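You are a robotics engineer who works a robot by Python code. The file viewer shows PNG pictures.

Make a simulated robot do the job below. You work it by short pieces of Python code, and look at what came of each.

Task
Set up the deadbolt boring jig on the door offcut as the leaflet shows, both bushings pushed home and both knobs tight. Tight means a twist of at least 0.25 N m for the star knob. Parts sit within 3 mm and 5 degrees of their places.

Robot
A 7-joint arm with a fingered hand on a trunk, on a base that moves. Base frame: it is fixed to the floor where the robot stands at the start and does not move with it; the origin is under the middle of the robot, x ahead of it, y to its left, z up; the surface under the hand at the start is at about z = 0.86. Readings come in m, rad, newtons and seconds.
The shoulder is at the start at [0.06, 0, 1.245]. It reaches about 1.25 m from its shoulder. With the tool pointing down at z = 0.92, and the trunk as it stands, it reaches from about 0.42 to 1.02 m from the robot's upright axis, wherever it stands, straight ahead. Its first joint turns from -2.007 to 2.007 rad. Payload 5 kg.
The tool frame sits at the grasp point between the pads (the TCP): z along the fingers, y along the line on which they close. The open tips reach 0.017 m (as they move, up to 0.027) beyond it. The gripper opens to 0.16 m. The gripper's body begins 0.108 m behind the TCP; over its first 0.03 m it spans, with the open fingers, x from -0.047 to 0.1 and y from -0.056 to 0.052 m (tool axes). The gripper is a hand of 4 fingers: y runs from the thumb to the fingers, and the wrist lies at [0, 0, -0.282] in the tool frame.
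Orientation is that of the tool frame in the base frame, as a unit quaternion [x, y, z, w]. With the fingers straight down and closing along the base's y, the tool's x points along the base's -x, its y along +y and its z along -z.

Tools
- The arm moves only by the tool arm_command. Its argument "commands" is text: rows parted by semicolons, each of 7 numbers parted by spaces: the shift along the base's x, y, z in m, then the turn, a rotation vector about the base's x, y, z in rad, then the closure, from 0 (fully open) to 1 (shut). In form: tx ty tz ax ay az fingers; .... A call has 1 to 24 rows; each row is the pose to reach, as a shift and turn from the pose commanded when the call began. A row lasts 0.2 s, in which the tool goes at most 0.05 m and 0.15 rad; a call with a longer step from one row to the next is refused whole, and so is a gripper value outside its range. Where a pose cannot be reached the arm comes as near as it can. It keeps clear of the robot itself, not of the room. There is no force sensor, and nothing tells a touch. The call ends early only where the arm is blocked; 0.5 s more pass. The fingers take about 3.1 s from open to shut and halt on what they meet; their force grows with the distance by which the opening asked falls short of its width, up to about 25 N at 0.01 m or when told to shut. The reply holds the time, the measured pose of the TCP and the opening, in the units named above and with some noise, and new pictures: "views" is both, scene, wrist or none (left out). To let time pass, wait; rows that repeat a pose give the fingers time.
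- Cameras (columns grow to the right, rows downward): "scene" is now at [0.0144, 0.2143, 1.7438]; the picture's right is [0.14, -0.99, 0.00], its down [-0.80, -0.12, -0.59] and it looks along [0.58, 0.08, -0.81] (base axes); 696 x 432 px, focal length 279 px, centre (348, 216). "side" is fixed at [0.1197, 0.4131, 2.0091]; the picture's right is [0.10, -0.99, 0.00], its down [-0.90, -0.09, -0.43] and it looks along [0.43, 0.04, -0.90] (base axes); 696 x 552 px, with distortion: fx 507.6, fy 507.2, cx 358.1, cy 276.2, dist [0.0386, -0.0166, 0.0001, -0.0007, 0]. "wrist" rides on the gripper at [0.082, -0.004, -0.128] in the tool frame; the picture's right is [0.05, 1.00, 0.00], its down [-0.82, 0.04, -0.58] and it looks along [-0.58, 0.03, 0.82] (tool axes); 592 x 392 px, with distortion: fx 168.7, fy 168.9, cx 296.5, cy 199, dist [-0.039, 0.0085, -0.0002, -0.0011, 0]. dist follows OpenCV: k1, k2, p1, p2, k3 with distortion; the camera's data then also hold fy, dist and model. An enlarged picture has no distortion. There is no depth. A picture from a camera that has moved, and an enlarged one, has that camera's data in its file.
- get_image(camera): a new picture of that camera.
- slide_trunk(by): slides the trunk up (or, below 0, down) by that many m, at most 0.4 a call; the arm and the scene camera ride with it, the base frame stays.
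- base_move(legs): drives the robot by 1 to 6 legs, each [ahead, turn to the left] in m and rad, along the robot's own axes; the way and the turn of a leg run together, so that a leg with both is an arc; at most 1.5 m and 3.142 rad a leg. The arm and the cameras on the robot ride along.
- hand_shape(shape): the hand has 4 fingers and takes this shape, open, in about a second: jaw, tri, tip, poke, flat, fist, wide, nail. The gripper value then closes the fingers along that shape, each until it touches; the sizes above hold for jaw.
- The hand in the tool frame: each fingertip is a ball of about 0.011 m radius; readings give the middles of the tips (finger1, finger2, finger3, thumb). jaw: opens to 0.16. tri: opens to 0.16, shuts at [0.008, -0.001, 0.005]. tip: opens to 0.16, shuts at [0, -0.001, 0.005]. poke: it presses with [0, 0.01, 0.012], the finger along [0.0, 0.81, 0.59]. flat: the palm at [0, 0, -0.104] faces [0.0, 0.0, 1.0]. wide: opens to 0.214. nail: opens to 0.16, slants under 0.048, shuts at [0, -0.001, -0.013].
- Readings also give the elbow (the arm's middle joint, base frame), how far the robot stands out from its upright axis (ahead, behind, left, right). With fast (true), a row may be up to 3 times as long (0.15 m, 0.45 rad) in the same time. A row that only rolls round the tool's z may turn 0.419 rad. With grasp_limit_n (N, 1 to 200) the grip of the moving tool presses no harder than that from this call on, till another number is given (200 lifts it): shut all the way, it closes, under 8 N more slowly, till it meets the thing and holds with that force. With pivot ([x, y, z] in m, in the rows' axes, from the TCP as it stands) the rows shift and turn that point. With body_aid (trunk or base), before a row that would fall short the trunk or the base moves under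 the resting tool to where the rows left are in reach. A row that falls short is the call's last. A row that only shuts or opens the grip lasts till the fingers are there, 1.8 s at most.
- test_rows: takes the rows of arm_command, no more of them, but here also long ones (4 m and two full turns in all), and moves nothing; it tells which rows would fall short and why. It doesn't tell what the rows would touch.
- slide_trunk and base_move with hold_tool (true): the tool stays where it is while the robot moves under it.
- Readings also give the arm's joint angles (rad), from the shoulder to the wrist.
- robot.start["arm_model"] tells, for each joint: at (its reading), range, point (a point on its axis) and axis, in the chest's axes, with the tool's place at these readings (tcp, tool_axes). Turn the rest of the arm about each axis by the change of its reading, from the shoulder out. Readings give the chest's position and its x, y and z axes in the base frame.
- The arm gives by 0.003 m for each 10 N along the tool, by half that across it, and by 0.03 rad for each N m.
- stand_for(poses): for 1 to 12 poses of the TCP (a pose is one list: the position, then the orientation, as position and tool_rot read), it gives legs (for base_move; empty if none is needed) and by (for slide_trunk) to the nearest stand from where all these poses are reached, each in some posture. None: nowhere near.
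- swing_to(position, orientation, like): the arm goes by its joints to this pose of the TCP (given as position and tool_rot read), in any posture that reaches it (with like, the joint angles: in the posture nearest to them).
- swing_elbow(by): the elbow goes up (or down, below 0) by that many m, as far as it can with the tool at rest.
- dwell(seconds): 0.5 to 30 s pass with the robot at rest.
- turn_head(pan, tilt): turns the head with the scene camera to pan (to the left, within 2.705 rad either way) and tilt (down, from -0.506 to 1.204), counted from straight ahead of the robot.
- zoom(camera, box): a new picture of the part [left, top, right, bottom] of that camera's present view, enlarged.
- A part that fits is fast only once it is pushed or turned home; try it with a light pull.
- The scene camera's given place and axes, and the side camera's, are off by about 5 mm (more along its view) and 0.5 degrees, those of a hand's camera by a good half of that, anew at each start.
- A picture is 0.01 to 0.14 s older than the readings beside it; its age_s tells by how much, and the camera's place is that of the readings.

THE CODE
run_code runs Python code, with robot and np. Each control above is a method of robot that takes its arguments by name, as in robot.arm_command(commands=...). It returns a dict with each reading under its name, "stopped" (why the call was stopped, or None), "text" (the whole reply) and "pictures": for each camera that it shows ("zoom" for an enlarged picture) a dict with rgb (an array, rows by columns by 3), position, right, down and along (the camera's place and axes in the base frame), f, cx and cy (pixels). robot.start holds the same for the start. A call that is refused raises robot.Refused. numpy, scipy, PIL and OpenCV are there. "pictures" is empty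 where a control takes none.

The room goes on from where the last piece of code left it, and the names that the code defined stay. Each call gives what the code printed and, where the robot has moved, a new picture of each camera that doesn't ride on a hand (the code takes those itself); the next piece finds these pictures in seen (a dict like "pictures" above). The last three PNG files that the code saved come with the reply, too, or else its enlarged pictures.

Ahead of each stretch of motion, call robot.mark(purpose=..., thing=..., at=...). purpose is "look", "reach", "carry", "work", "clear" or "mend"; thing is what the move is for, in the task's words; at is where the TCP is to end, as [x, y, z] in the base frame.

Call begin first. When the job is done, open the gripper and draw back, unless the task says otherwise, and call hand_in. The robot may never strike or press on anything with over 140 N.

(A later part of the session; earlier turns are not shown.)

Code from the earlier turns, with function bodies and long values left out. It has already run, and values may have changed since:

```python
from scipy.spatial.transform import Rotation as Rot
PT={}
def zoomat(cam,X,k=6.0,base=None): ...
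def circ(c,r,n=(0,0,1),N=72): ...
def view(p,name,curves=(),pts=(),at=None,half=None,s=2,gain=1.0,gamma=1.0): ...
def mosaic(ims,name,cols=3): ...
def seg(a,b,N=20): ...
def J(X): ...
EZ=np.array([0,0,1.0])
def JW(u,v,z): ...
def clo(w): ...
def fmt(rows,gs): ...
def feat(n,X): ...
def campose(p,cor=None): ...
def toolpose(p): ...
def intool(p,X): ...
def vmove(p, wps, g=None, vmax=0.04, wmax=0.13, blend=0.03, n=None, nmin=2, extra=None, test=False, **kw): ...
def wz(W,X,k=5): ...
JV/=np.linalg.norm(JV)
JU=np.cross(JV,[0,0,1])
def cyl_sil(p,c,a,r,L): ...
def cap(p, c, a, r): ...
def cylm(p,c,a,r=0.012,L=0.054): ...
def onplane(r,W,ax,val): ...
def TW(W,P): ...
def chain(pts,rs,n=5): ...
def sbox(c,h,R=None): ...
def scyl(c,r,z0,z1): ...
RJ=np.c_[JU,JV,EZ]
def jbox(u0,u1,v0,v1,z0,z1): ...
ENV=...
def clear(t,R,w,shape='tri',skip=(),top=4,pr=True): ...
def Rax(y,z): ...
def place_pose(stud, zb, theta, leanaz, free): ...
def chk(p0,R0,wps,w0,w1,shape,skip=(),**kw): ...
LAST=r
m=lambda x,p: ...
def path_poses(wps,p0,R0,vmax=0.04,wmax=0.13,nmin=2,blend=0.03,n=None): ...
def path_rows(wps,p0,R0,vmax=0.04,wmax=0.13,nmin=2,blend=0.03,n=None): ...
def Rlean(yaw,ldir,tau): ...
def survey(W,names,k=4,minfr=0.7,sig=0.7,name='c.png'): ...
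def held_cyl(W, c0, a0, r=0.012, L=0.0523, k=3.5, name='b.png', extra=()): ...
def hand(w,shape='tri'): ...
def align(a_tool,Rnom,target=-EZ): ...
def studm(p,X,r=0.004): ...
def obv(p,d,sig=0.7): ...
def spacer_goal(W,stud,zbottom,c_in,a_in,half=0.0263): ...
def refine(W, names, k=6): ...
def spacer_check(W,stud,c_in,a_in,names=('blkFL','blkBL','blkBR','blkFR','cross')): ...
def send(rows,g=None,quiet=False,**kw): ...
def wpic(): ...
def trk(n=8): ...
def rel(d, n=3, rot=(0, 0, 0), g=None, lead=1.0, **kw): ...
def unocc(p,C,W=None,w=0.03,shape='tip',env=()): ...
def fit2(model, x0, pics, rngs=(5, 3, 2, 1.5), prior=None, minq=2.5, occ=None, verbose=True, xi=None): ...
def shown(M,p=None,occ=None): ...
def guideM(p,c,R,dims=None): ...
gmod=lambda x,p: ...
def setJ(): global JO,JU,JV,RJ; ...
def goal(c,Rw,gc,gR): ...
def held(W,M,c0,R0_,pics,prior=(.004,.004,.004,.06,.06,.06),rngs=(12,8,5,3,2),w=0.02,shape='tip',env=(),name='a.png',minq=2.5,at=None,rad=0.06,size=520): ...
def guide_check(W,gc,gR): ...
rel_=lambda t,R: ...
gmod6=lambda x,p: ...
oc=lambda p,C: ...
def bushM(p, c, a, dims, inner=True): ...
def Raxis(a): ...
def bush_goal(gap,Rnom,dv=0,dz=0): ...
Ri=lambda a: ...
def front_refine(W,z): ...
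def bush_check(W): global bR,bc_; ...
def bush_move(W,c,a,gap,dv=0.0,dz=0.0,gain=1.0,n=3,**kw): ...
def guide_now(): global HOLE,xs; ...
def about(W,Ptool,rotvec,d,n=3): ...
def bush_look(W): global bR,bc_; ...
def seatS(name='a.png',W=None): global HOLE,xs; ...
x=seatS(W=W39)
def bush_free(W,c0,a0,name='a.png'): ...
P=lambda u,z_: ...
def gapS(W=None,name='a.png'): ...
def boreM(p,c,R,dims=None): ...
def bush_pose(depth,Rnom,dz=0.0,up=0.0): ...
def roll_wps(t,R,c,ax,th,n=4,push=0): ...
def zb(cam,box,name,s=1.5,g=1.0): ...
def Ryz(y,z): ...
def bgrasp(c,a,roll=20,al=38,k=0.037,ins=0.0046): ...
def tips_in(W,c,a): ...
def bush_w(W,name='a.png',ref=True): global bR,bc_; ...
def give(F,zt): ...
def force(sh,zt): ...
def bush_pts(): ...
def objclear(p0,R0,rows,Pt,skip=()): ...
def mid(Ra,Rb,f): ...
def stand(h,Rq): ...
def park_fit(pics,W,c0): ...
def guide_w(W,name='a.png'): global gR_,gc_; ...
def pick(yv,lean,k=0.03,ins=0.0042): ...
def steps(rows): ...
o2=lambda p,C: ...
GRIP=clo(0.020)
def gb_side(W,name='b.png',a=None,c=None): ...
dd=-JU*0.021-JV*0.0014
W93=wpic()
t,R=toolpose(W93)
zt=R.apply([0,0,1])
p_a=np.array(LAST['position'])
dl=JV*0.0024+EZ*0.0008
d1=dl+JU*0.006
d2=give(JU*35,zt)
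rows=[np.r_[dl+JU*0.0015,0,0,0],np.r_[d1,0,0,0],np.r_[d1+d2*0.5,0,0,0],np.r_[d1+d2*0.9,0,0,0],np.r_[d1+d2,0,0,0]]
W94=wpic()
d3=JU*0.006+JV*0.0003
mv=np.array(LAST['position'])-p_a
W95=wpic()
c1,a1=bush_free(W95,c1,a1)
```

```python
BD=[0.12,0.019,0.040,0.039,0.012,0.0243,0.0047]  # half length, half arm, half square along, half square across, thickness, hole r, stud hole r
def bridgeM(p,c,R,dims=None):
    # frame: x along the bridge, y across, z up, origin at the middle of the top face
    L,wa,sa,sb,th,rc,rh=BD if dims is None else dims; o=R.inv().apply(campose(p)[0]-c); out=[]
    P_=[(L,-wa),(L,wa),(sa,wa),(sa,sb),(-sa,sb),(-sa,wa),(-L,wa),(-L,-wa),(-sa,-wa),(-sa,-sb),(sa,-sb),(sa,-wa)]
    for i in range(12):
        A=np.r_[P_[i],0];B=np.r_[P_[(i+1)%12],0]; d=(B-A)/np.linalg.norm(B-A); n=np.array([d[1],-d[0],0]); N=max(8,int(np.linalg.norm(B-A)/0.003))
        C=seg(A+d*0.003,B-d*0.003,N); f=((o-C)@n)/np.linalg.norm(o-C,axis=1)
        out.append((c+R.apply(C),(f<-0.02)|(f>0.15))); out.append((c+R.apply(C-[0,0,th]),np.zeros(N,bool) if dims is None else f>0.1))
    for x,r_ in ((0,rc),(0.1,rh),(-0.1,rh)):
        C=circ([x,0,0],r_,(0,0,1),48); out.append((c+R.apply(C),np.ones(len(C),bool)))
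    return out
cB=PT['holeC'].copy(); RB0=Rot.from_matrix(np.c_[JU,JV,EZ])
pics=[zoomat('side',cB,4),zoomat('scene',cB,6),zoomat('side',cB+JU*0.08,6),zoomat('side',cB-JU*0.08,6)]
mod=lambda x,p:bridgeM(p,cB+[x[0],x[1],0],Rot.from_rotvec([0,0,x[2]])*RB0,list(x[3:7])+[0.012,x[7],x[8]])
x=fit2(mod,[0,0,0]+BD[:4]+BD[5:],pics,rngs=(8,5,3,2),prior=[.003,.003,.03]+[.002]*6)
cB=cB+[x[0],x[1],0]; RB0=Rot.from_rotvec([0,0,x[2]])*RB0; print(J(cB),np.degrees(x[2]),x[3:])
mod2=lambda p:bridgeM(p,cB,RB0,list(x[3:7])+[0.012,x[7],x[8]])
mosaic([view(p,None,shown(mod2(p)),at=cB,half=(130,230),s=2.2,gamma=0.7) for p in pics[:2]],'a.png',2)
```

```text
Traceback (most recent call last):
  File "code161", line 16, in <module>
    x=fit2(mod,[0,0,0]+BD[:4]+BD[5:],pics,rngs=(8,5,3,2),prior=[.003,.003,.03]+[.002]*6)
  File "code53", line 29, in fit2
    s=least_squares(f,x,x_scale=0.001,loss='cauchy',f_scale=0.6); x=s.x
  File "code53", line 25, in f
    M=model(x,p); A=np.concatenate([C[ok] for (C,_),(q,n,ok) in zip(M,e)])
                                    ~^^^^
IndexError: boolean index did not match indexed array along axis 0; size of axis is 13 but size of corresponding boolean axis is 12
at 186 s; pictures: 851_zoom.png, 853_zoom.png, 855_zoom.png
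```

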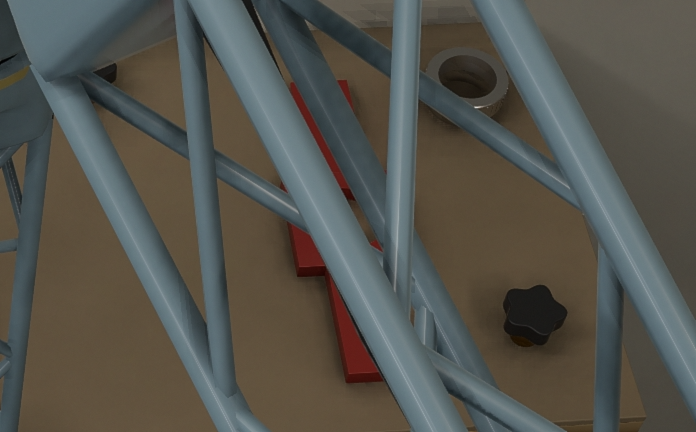

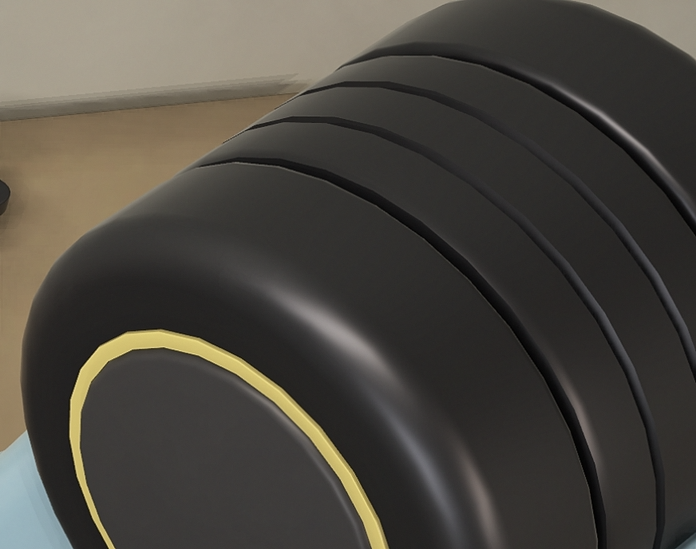

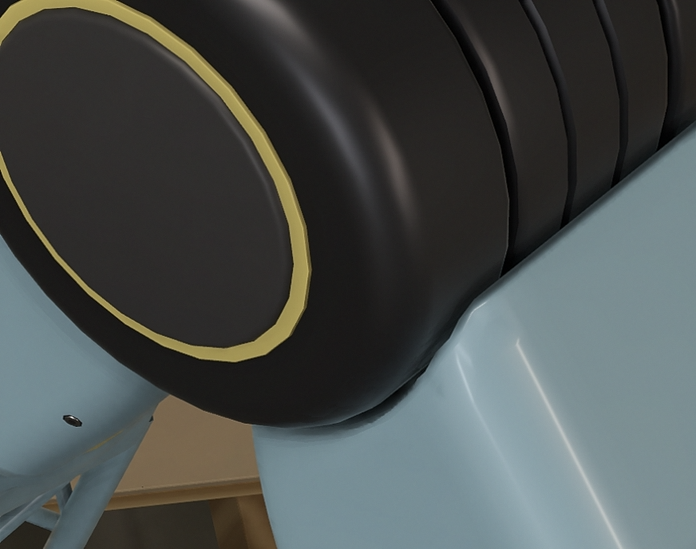

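```python
t,R=toolpose(W95); sh=d1+d2+d3-mv; p0=t+sh; print(sh@RJ)
RGB=Ryz(JV,-EZ); tB=JW(0.022,-0.384,0.965)
rowsA=[np.r_[-sh*0.45,0,0,0],np.r_[-sh-JU*0.002,0,0,0],np.r_[-sh-JU*0.014,0,0,0]]
tA=p0+rowsA[-1][:3]
wps=[(tA-JU*0.016+EZ*0.008,R),(JW(-0.125,-0.10,0.965),mid(R,RGB,0.35)),(JW(-0.02,-0.33,0.985),mid(R,RGB,0.9)),(tB,RGB)]
rowsB=[np.r_[tt-p0,(RR*R.inv()).as_rotvec()] for tt,RR in path_poses(wps,tA,R,vmax=0.04,wmax=0.13,blend=0.015)]
rows=rowsA+rowsB; print(len(rows),steps(rows))
ENV['bushS']=lambda P:np.maximum(np.linalg.norm(np.cross(P-JW(-0.096,0.0005,0.9071),JU),axis=1)-0.0195,abs((P-JW(-0.086,0,0.9071))@JU)-0.01)
worst=sorted(clear(p0+r_[:3],Rot.from_rotvec(r_[3:])*R,0.02 if i<5 else min(0.16,0.02+0.0103*(i-4)),'tip',pr=False)[0]+(i,) for i,r_ in enumerate(rows) if i>2); print(worst[:5])
print(robot.test_rows(commands=fmt(rows,[GRIP]*len(rows)))['text'])
```

```text
[ 0.0094 -0.0041 -0.0003]
17 (np.float64(0.03876368181612331), 0.12598196611487467)
[(16.8, 'bushS', 'f2', 3), (18.5, 'bushS', 'f2', 5), (22.6, 'bushS', 'f2', 4), (39.2, 'guide', 'f2', 6), (46.4, 'guide', 'f1', 8)]
every row is in reach
fingertips at the last pose, as now bent (base frame): [[0.699, 0.233, 0.964], [0.747, 0.155, 0.961], [0.758, 0.248, 0.966], [0.755, 0.12, 0.963]]
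at 186 s; pictures: scene, side
```

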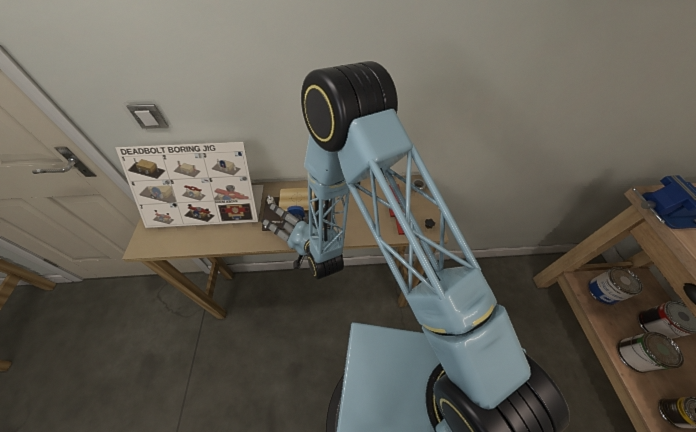

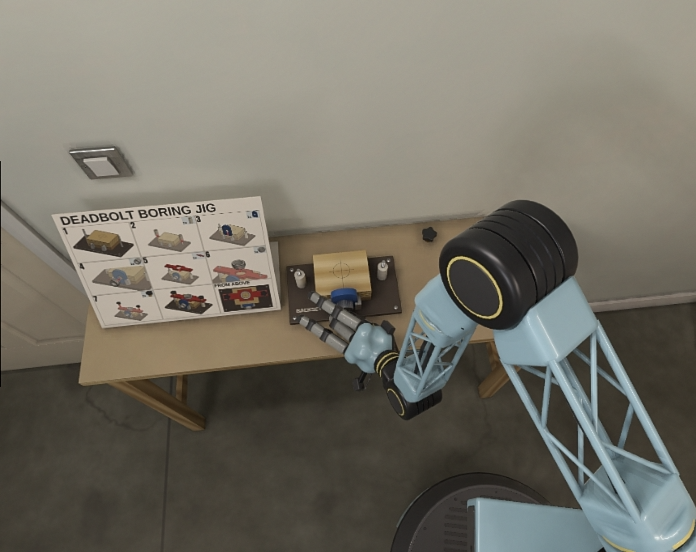

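```python
robot.mark(purpose='clear',thing='small bushing',at=[float(x) for x in tA])
r=send(rowsA,[clo(0.019)]*3)
W96=wpic(); c1,a1=bush_free(W96,JW(-0.096,0.001,0.9072),JU); x6=gb_side(W96); tips_in(W96,c1,a1)
```

```text
{'t': 187.9, 'stopped': None, 'position': [0.5298, 0.4872, 0.9095], 'tool_rot': [0.064, 0.852, 0.358, 0.378], 'opening': 0.0206, 'joint angles': [-0.681, 0.965, 0.197, 2.29, 0.183, -1.22, -0.895]}
tips [[0.0298, 0.1251, -0.0151], [-0.0005, 0.0198, 0.0057], [-0.0301, 0.1233, -0.0135], [0.0007, -0.021, 0.0043]] chest [-0.0009, 0.0, 1.2449]
fit [-0.0008 -0.0002 -0.0005  0.0003 -0.0014 -0.0061] n [120, 184] med 0.18
face [-0.0968  0.001   0.9067] axis [ 1.     -0.0061  0.0015]
fit [-0.068   0.0038  0.0159  0.0503  0.0058] n [148] med 0.11
hole [-0.0764  0.002   0.907 ] guide rot deg [0.91   2.8813 0.3335]
[-0.1129  0.0235  0.919 ] in bushing [-0.0162  0.0224  0.0123]
[-0.1147 -0.0072  0.8921] in bushing [-0.0179 -0.0083 -0.0146]
mid [-0.017   0.007  -0.0011]
at 188 s; pictures: scene, side, a.png, b.png
```

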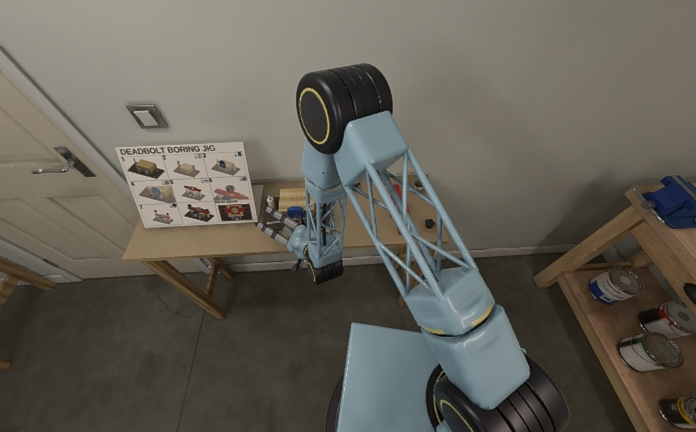

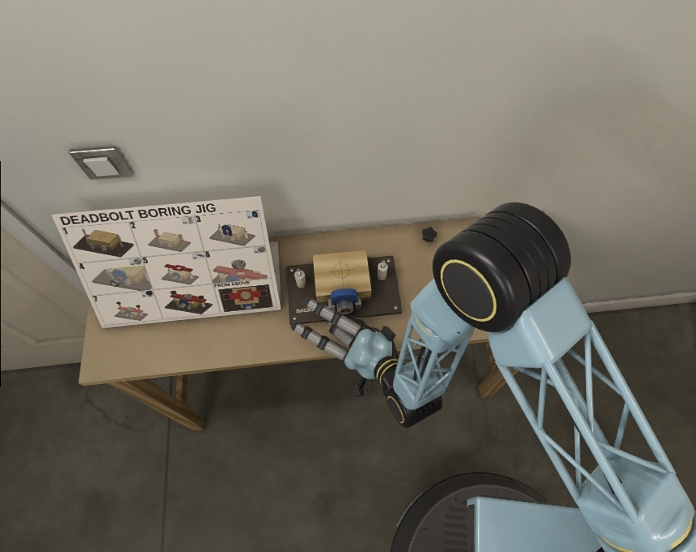

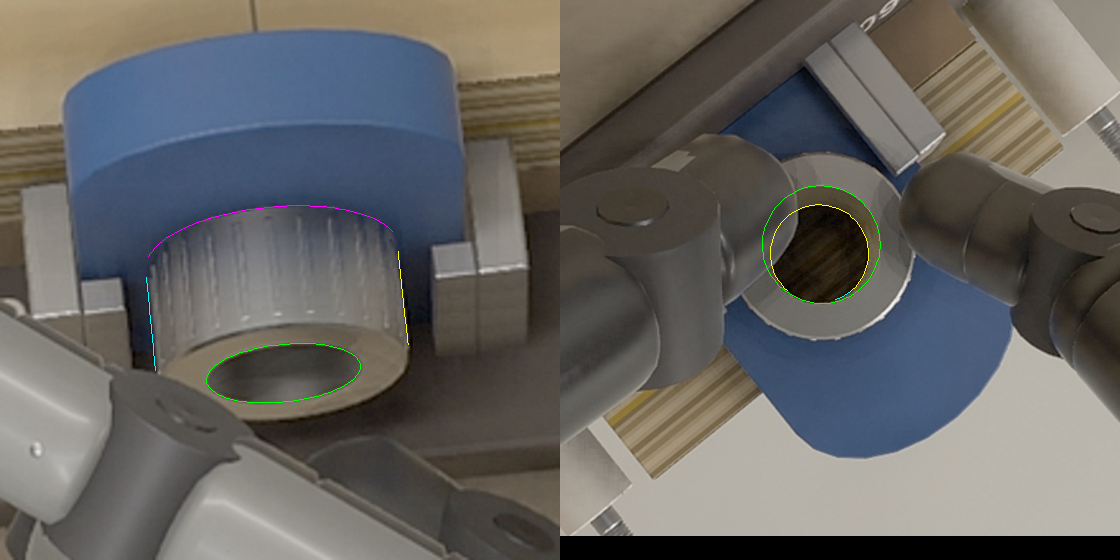

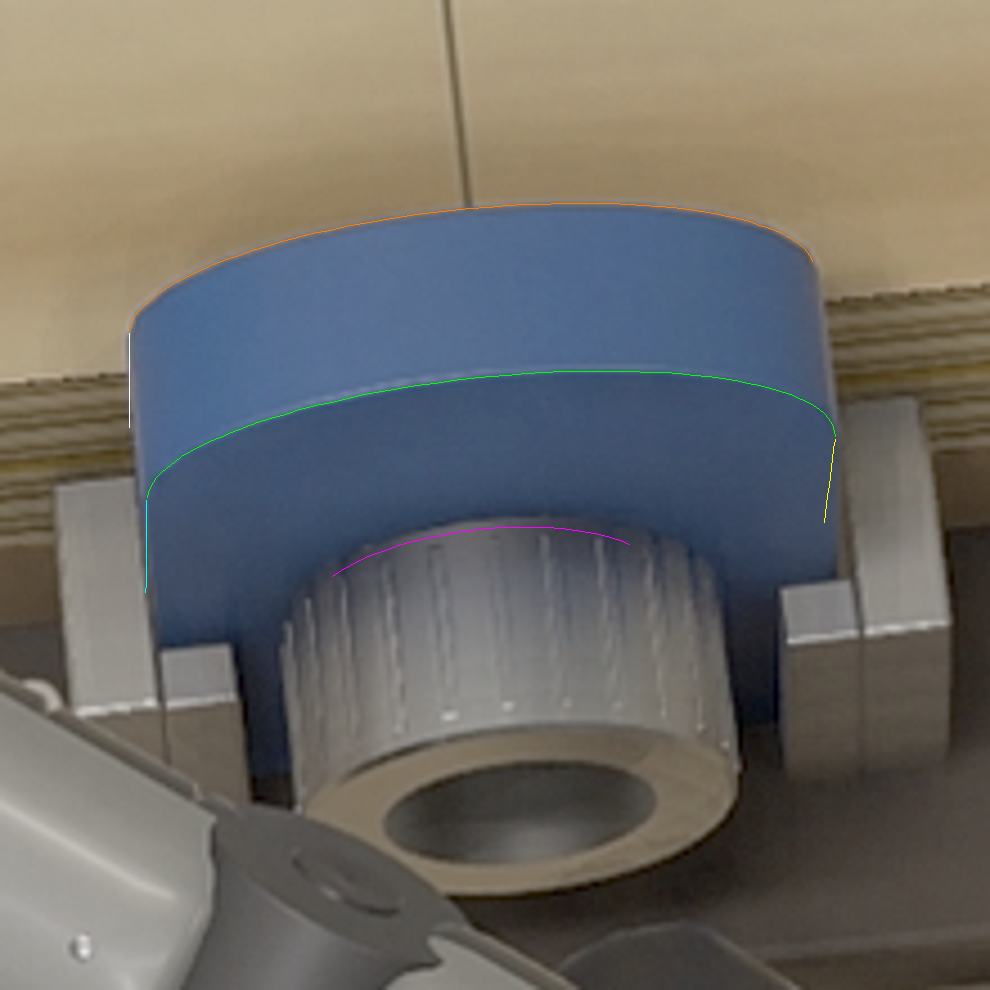

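```python
t,R=toolpose(W96)
wps=[(t-JU*0.016+EZ*0.008,R),(JW(-0.125,-0.10,0.965),mid(R,RGB,0.35)),(JW(-0.02,-0.33,0.98),mid(R,RGB,0.9)),(tB-EZ*0.01,RGB)]
rows=chk(t,R,wps,0.02,0.16,'tip',vmax=0.04,wmax=0.13,blend=0.015)
robot.mark(purpose='reach',thing='bridge',at=[float(x) for x in JW(0.022,-0.384,0.879)])
r=send(rows,[clo(0.02)]*2+[0.0]*(len(rows)-2))
r=robot.hand_shape(shape='jaw'); LAST.update({k:v for k,v in r.items()}); print(LAST['fingertips'],LAST['opening'],LAST['t'])
W97=wpic(); view(W97,'b.png',s=2,gamma=0.8)
NSEG=[10,24,6,24,6,24,10,24,6,24,6,24]
def bridgeM(p,c,R,dims=None):
    L,wa,sa,sb,th,rc,rh=BD if dims is None else dims; o=R.inv().apply(campose(p)[0]-c); out=[]
    P_=[(L,-wa),(L,wa),(sa,wa),(sa,sb),(-sa,sb),(-sa,wa),(-L,wa),(-L,-wa),(-sa,-wa),(-sa,-sb),(sa,-sb),(sa,-wa)]
    for i in range(12):
        A=np.r_[P_[i],0];B=np.r_[P_[(i+1)%12],0]; d=(B-A)/np.linalg.norm(B-A); n=np.array([d[1],-d[0],0]); N=NSEG[i]
        C=seg(A+d*0.003,B-d*0.003,N); f=((o-C)@n)/np.linalg.norm(o-C,axis=1)
        out.append((c+R.apply(C),(f<-0.02)|(f>0.2)))
    for x,r_ in ((0,rc),(0.1,rh),(-0.1,rh)):
        C=circ([x,0,0],r_,(0,0,1),48); out.append((c+R.apply(C),np.ones(len(C),bool)))
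    return out
pics=[wz(W97,cB-JU*0.06,2),wz(W97,cB+JU*0.07,2.5)]
mod=lambda x,p:bridgeM(p,cB+[x[0],x[1],0],Rot.from_rotvec([0,0,x[2]])*RB0,list(x[3:7])+[0.012,x[7],x[8]])
occ=lambda p,C:unocc(p,C,W97,0.16,'jaw')
x=fit2(mod,[0,0,0]+BD[:4]+BD[5:],pics,rngs=(10,7,5,3,2),prior=[.003,.003,.03]+[.002]*6,occ=occ)
print(J(cB+[x[0],x[1],0]),np.degrees(x[2]),x[3:])
mosaic([view(p,None,shown(mod(x,p),p,occ),s=1.55,gamma=0.7) for p in pics],'a.png',2)
```

```text
14 rows; least clearance [(13.8, 'bushS', 'f2', 0), (20.0, 'bushS', 'f2', 1), (20.6, 'bushS', 'f2', 2)]
{'t': 191.2, 'stopped': None, 'position': [0.7493, 0.1363, 0.954], 'tool_rot': [-0.105, 0.995, -0.001, 0.001], 'opening': 0.1592, 'joint angles': [0.079, 0.819, 0.384, 1.691, -0.433, 0.716, -1.255]}
tips [[0.0297, 0.1235, -0.015], [0.0004, 0.0906, 0.0059], [-0.0302, 0.1235, -0.0136], [0.0004, -0.0927, 0.0042]] chest [-0.0009, 0.0, 1.2452]
[[0.0297, 0.0923, 0.0057], [0.0004, 0.0906, 0.0059], [-0.0304, 0.0926, 0.0057], [0.0004, -0.0927, 0.0042]] 0.159 192.1
fit [ 0.0007 -0.     -0.0028  0.1199  0.0199  0.0379  0.0378  0.0243  0.0046] n [242, 202] med 0.11
[-0.0292 -0.3944  0.8722] -0.1601394529210965 [0.1199 0.0199 0.0379 0.0378 0.0243 0.0046]
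at 192 s; pictures: scene, side, b.png, a.png
```

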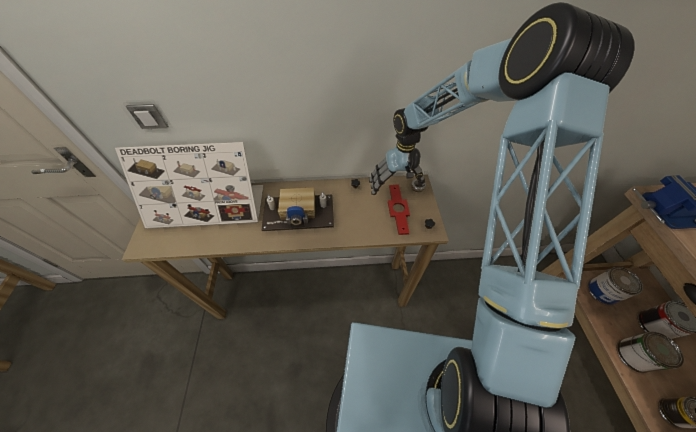

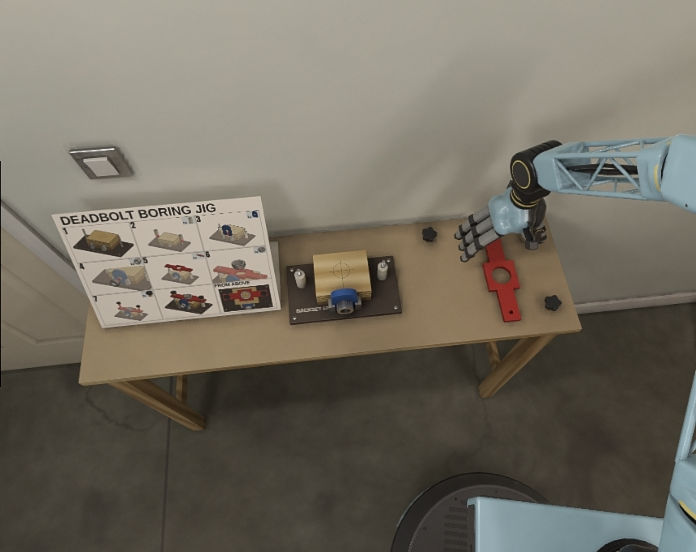

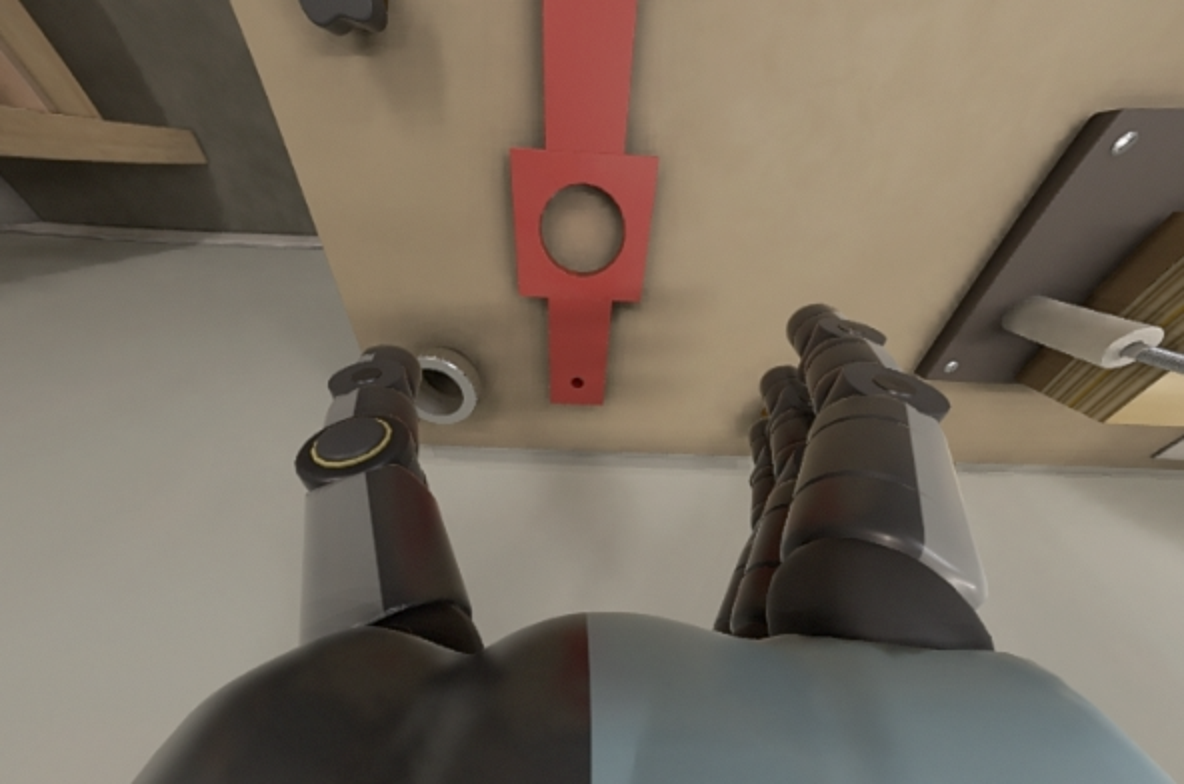

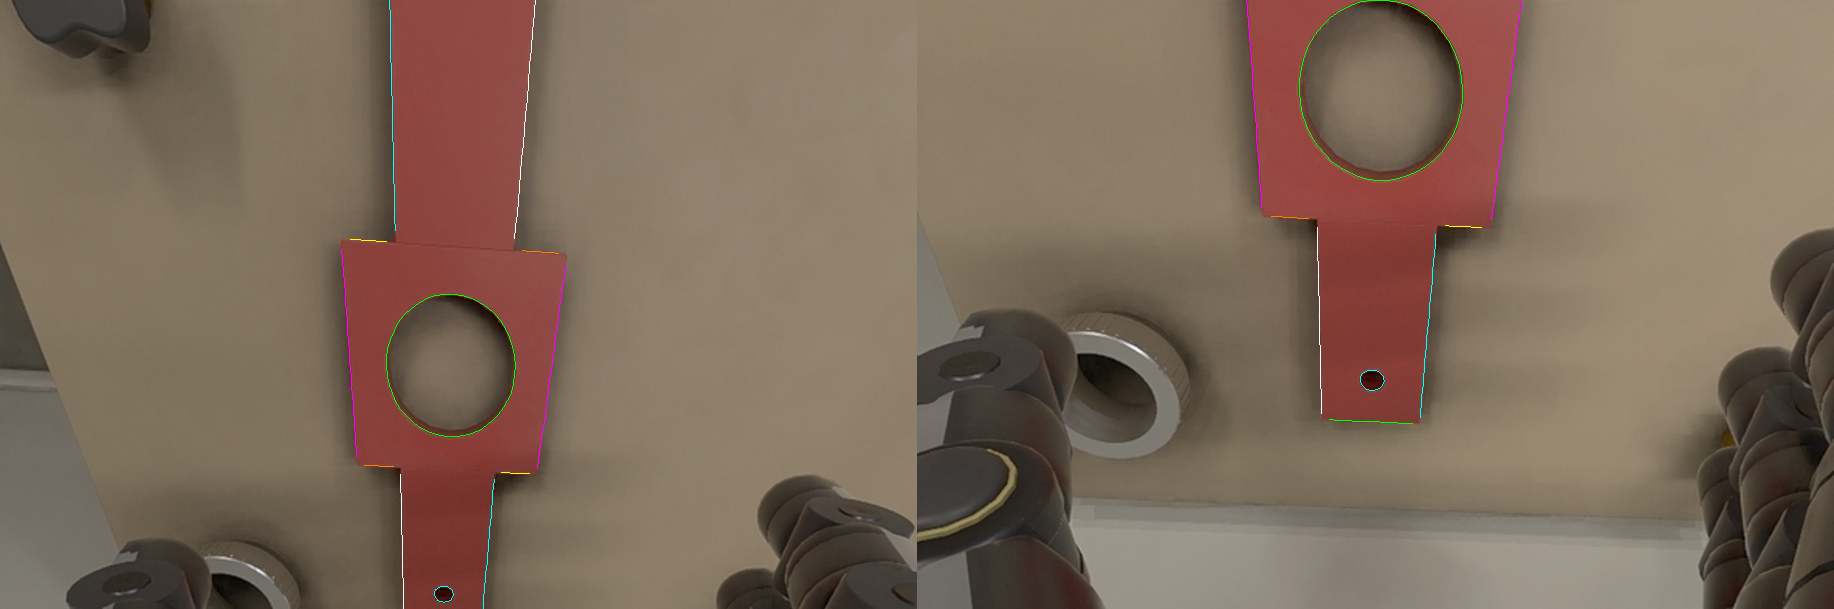

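```python
cB=cB+[x[0],x[1],0]; RB0=Rot.from_rotvec([0,0,x[2]])*RB0; BD=[0.12,0.020,0.038,0.038,0.012,0.0243,0.0046]
ex,ey=RB0.apply([1,0,0]),RB0.apply([0,1,0])
tl=np.radians(1.7); RGB=Ryz(ey*np.cos(tl)+EZ*np.sin(tl),-EZ)
pin=cB+ex*0.052+ey*0.009+EZ*0.0012; tG=pin-RGB.apply([0,-0.001,0.0052]); print(J(tG))
t,R=toolpose(W97)
rows=path_rows([(tG+EZ*0.012,RGB)],t,R,n=9)
for i,r_ in enumerate(rows): print(i,clear(t+r_[:3],Rot.from_rotvec(r_[3:])*R,max(0.07,0.16-0.0103*i),'jaw',pr=False)[:2])
r=send(rows,[clo(0.07)]*9)
W98=wpic()
def bridge_w(W,c0,R0_,w,name='a.png',extra=(),prior=(.003,.003,.002,.02,.02,.02),show=True,rngs=(8,5,3,2)):
    t,R=toolpose(W); c=t+R.apply(c0); Rw=R*R0_
    pics=[wz(W,c-Rw.apply([0.02,0,0]),2),wz(W,c+Rw.apply([0.07,0,0]),2.5)]+list(extra)
    c0,R0_,c,Rw=held(W,bridgeM,c0,R0_,pics,prior=prior,rngs=rngs,w=w,shape='jaw',name=None)
    occ=lambda p,C:unocc(p,C,W,w,'jaw')
    if show: mosaic([view(p,None,shown(bridgeM(p,c,Rw),p,occ),s=920/p['rgb'].shape[1],gamma=0.7) for p in pics],name,2)
    return c0,R0_,c,Rw
t,R=toolpose(W98); rc_,rR_,c,Rw=bridge_w(W98,R.inv().apply(cB-t),R.inv()*RB0,0.07)
print(J(c),np.degrees((Rw*RB0.inv()).as_rotvec()@RJ))
for f in LAST['fingertips']: print(np.round(Rw.inv().apply(t+R.apply(f)-c),4))
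```

```text
[ 0.0228 -0.3847  0.8786]
0 [(50.3, 'bushL', 'th'), (64.0, 'wall', 'back')]
1 [(44.7, 'bushL', 'th'), (63.8, 'wall', 'back')]
2 [(37.8, 'bushL', 'th'), (54.8, 'bridgeB', 'th')]
3 [(32.1, 'bushL', 'th'), (44.6, 'bridgeB', 'th')]
4 [(28.2, 'bushL', 'th'), (34.6, 'bridgeB', 'th')]
5 [(24.8, 'bridgeB', 'th'), (26.5, 'bushL', 'th')]
6 [(15.5, 'bridgeB', 'th'), (21.1, 'table', 'th')]
7 [(8.6, 'bridgeB', 'th'), (14.5, 'table', 'th')]
8 [(5.9, 'bridgeB', 'th'), (12.4, 'table', 'th')]
{'t': 194.5, 'stopped': None, 'position': [0.7497, 0.1366, 0.8914], 'tool_rot': [-0.106, 0.994, 0.017, 0.001], 'opening': 0.071, 'joint angles': [0.084, 0.913, 0.372, 1.681, -0.449, 0.628, -1.264]}
tips [[0.0298, 0.0449, 0.0063], [-0.0002, 0.0445, 0.0063], [-0.0301, 0.0453, 0.0054], [-0.0008, -0.0485, 0.0035]] chest [-0.0007, -0.0001, 1.2452]
fit [-0.0006  0.0006 -0.0019  0.0019 -0.0041  0.0002] n [159, 175] med 0.13
[-0.0297 -0.3936  0.8702] [ 0.0567 -0.255   0.0142]
[0.0214 0.0556 0.0144]
[0.0514 0.0553 0.0144]
[0.0813 0.0562 0.0153]
[ 0.0522 -0.0377  0.0142]
at 194 s; pictures: scene, side, a.png
```

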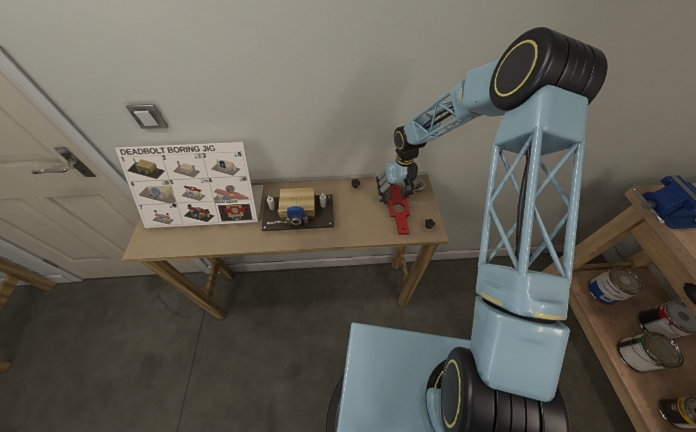

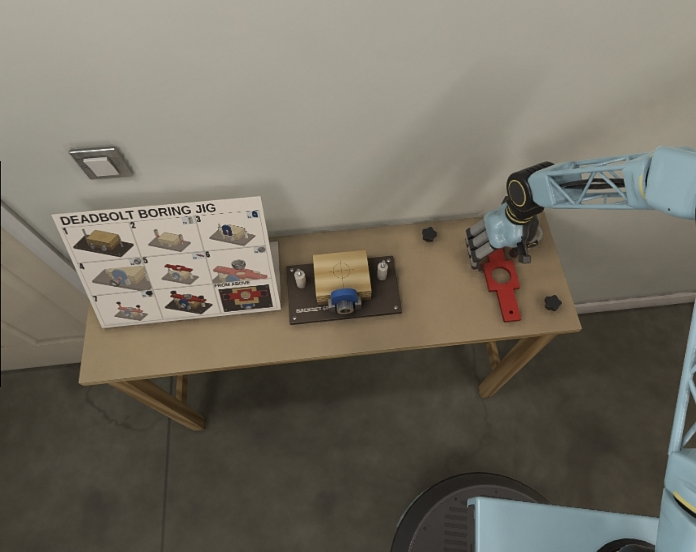

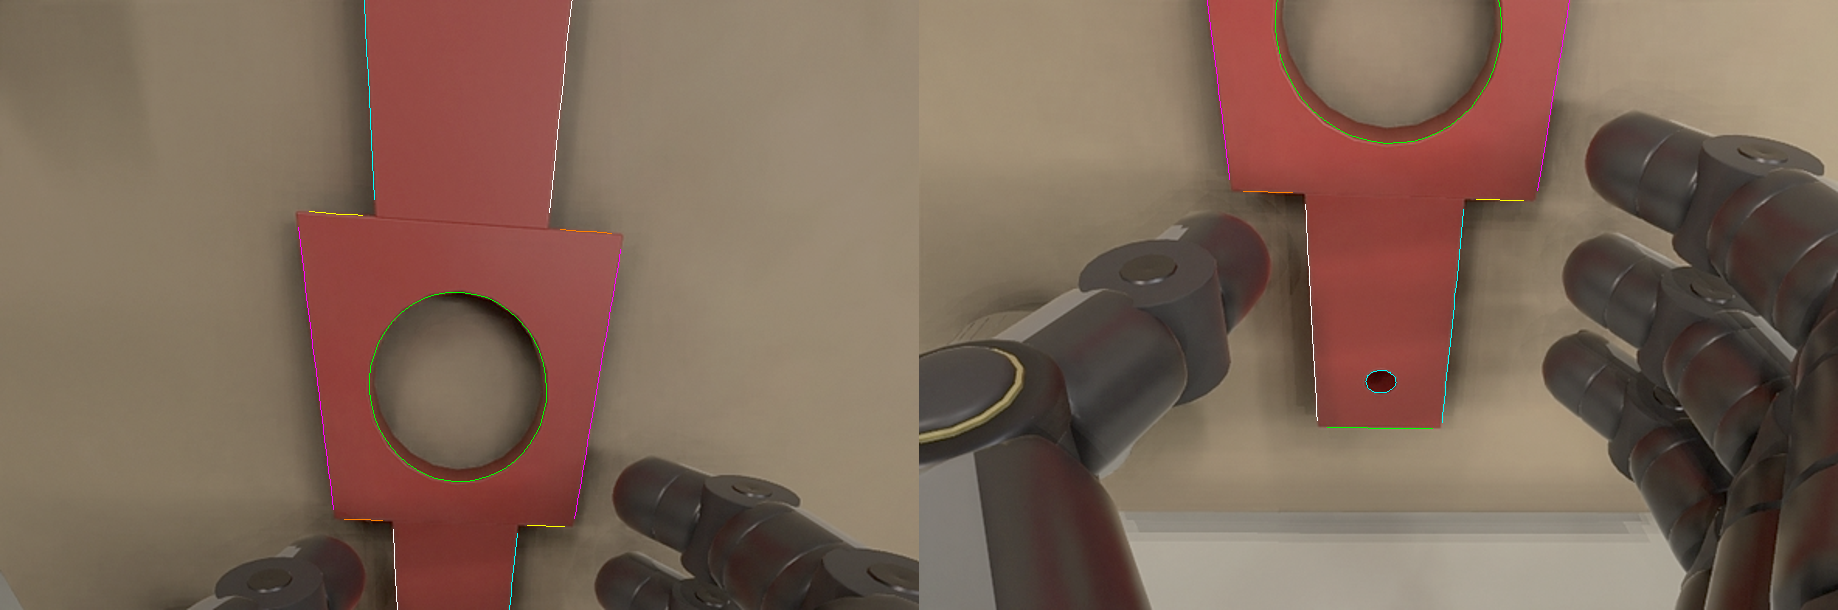

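```python
p_a=np.array(LAST['position']); d=-EZ*0.0147+ex*0.0002
r=rel(d,n=3,g=clo(0.066)); print('moved',(np.array(LAST['position'])-p_a)@RJ)
W99=wpic(); t,R=toolpose(W99); rc_,rR_,c,Rw=bridge_w(W99,R.inv().apply(c-t),R.inv()*Rw,0.066)
for f in LAST['fingertips']: print(np.round(Rw.inv().apply(t+R.apply(f)-c),4))
zc=zoomat('scene',t,6); zs=zoomat('side',t,6); mosaic([view(p,None,at=t,half=150,s=3,gamma=0.7) for p in (zs,zc)],'b.png',2)
```

```text
{'t': 195.6, 'stopped': None, 'position': [0.7503, 0.1353, 0.8791], 'tool_rot': [-0.105, 0.994, 0.013, 0.002], 'opening': 0.0649, 'joint angles': [0.075, 0.932, 0.36, 1.672, -0.456, 0.618, -1.255]}
tips [[0.0303, 0.0432, 0.0061], [-0.0003, 0.0429, 0.0061], [-0.0302, 0.0433, 0.0059], [0.0003, -0.0452, 0.0043]] chest [-0.0012, -0.0002, 1.2453]
moved [ 0.0003 -0.0014 -0.0123]
fit [-0.0006 -0.0012  0.0003  0.0008  0.0004 -0.    ] n [152, 172] med 0.15
[0.0223 0.0524 0.002 ]
[0.0529 0.0521 0.002 ]
[0.0828 0.0524 0.0022]
[ 0.0523 -0.0361  0.0015]
at 196 s; pictures: scene, side, a.png, b.png
```

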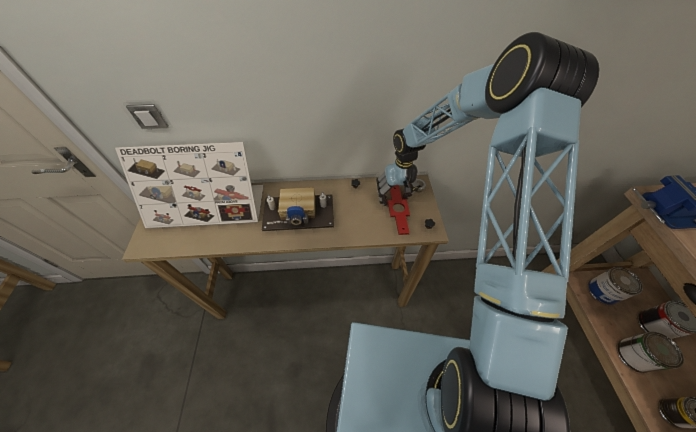

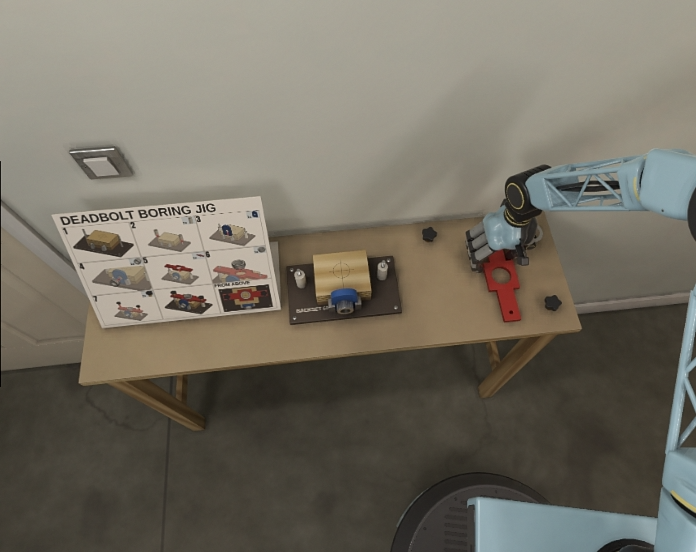

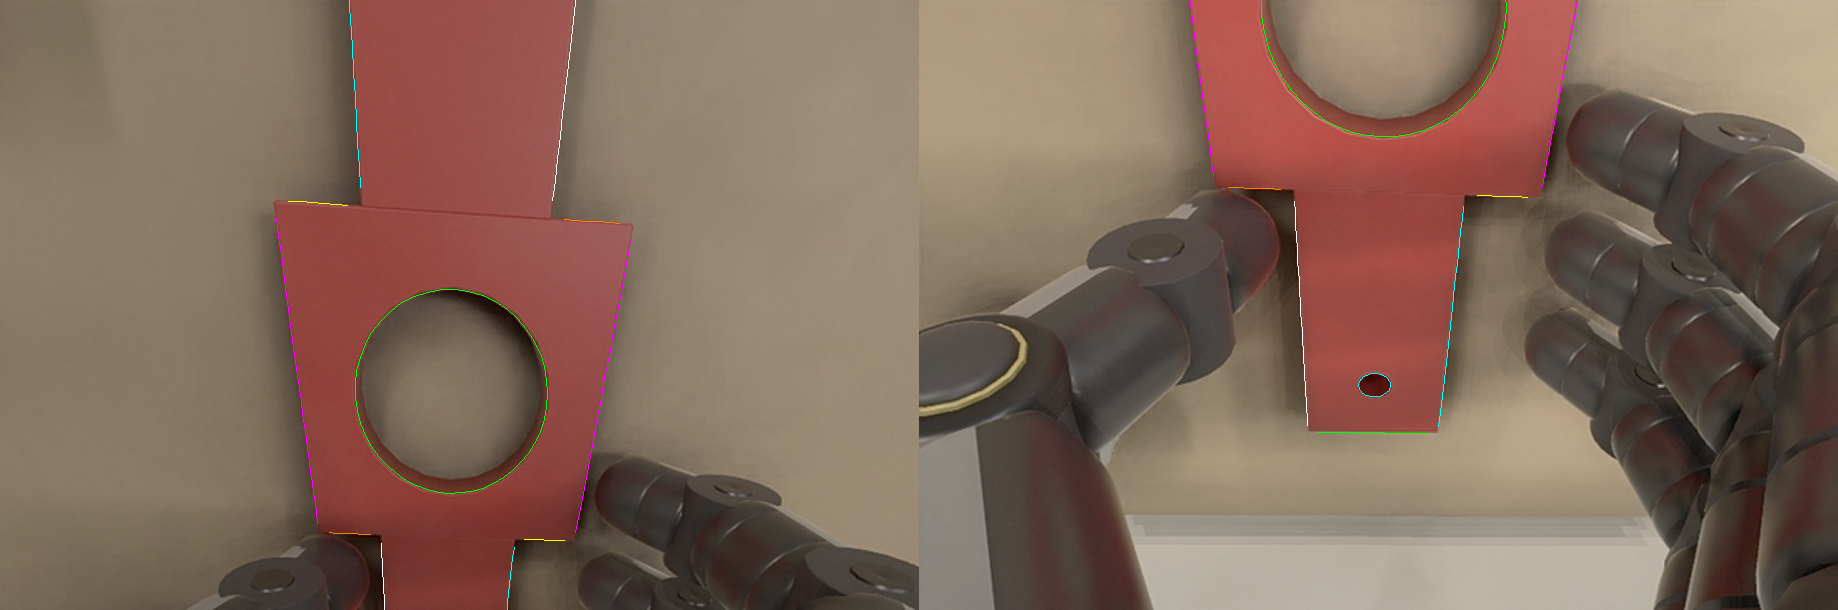

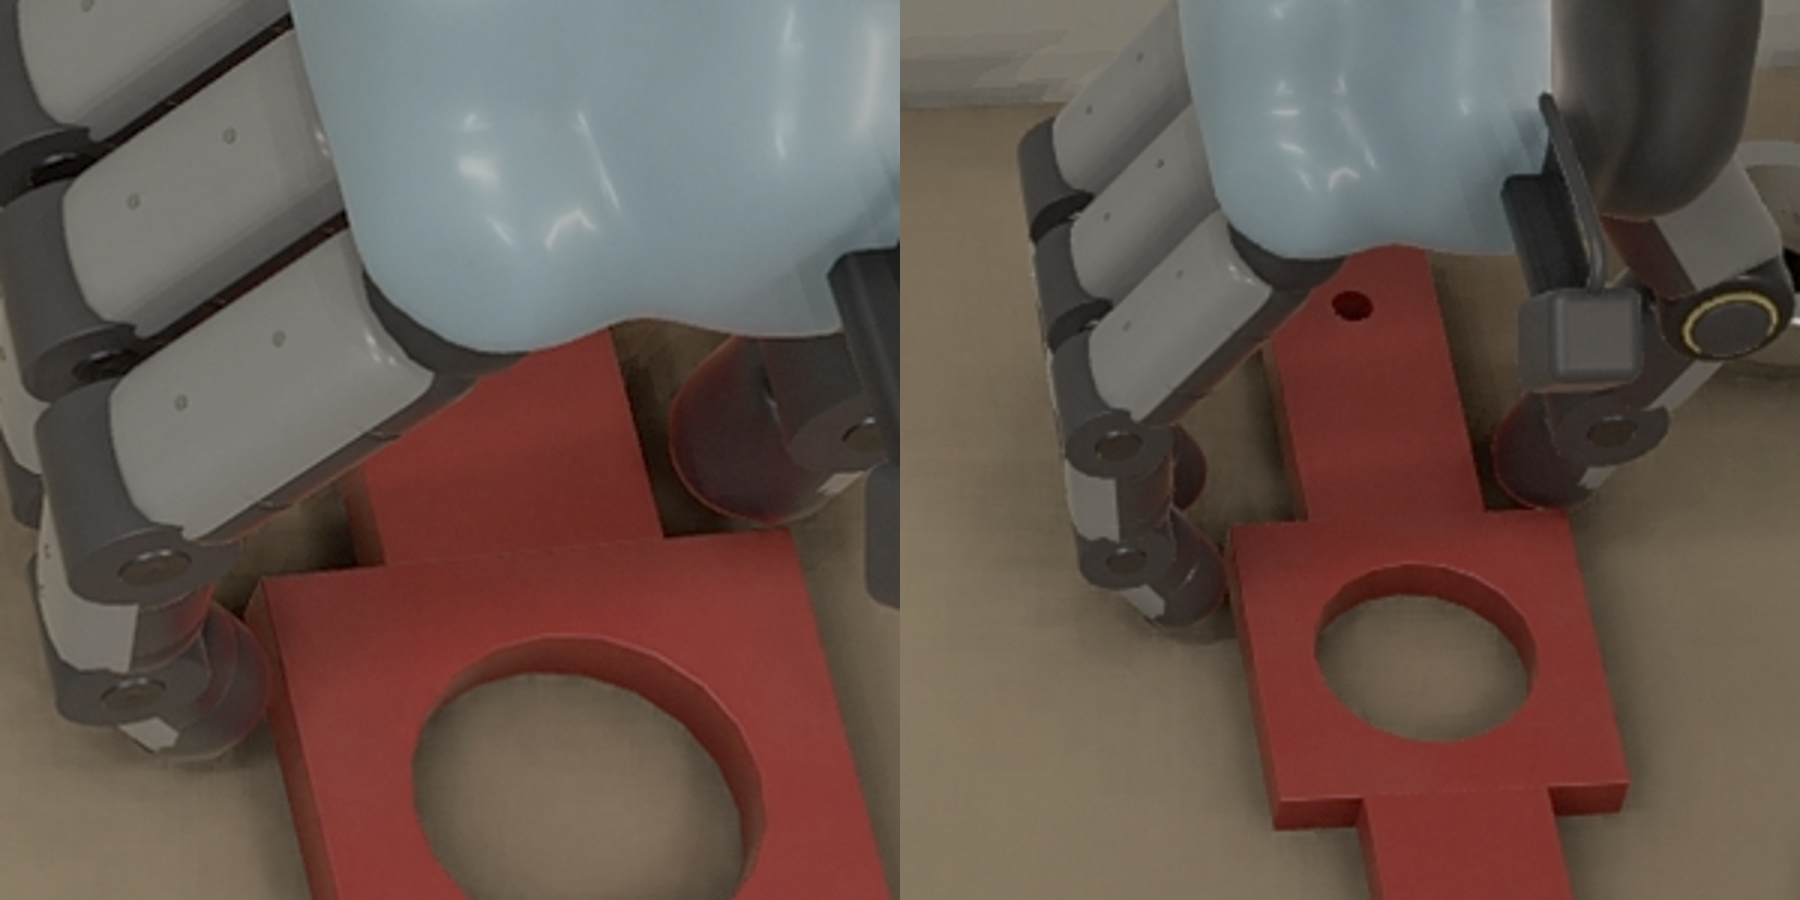

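```python
GRIP=clo(0.010)
r=send([np.zeros(6)],[GRIP],grasp_limit_n=8)
W100=wpic(); t,R=toolpose(W100); rc_,rR_,c,Rw=bridge_w(W100,R.inv().apply(c-t),R.inv()*Rw,0.04,rngs=(20,14,8,5,3,2),prior=(.005,.005,.002,.02,.02,.1))
print(J(c),np.degrees((Rw*RB0.inv()).as_rotvec()@RJ))
for f in LAST['fingertips']: print(np.round(Rw.inv().apply(t+R.apply(f)-c),4))
```

```text
{'t': 196.8, 'stopped': None, 'position': [0.7507, 0.1352, 0.8792], 'tool_rot': [-0.105, 0.994, 0.014, 0.002], 'opening': 0.0443, 'joint angles': [0.075, 0.932, 0.358, 1.672, -0.457, 0.616, -1.255]}
tips [[0.0302, 0.0391, 0.0066], [0.0002, 0.0217, 0.0056], [-0.0297, 0.0221, 0.0057], [0.0006, -0.0405, 0.0041]] chest [-0.001, -0.0003, 1.2452]
fit [ 0.0002 -0.0011 -0.      0.0024  0.0004  0.0019] n [137, 154] med 0.2
[-0.0305 -0.3958  0.8705] [ 0.2451 -0.2517  0.1226]
[0.0228 0.0492 0.0014]
[0.0528 0.0318 0.002 ]
[0.0827 0.0322 0.0019]
[ 0.0523 -0.0304  0.0021]
at 197 s; pictures: scene, side, a.png
```

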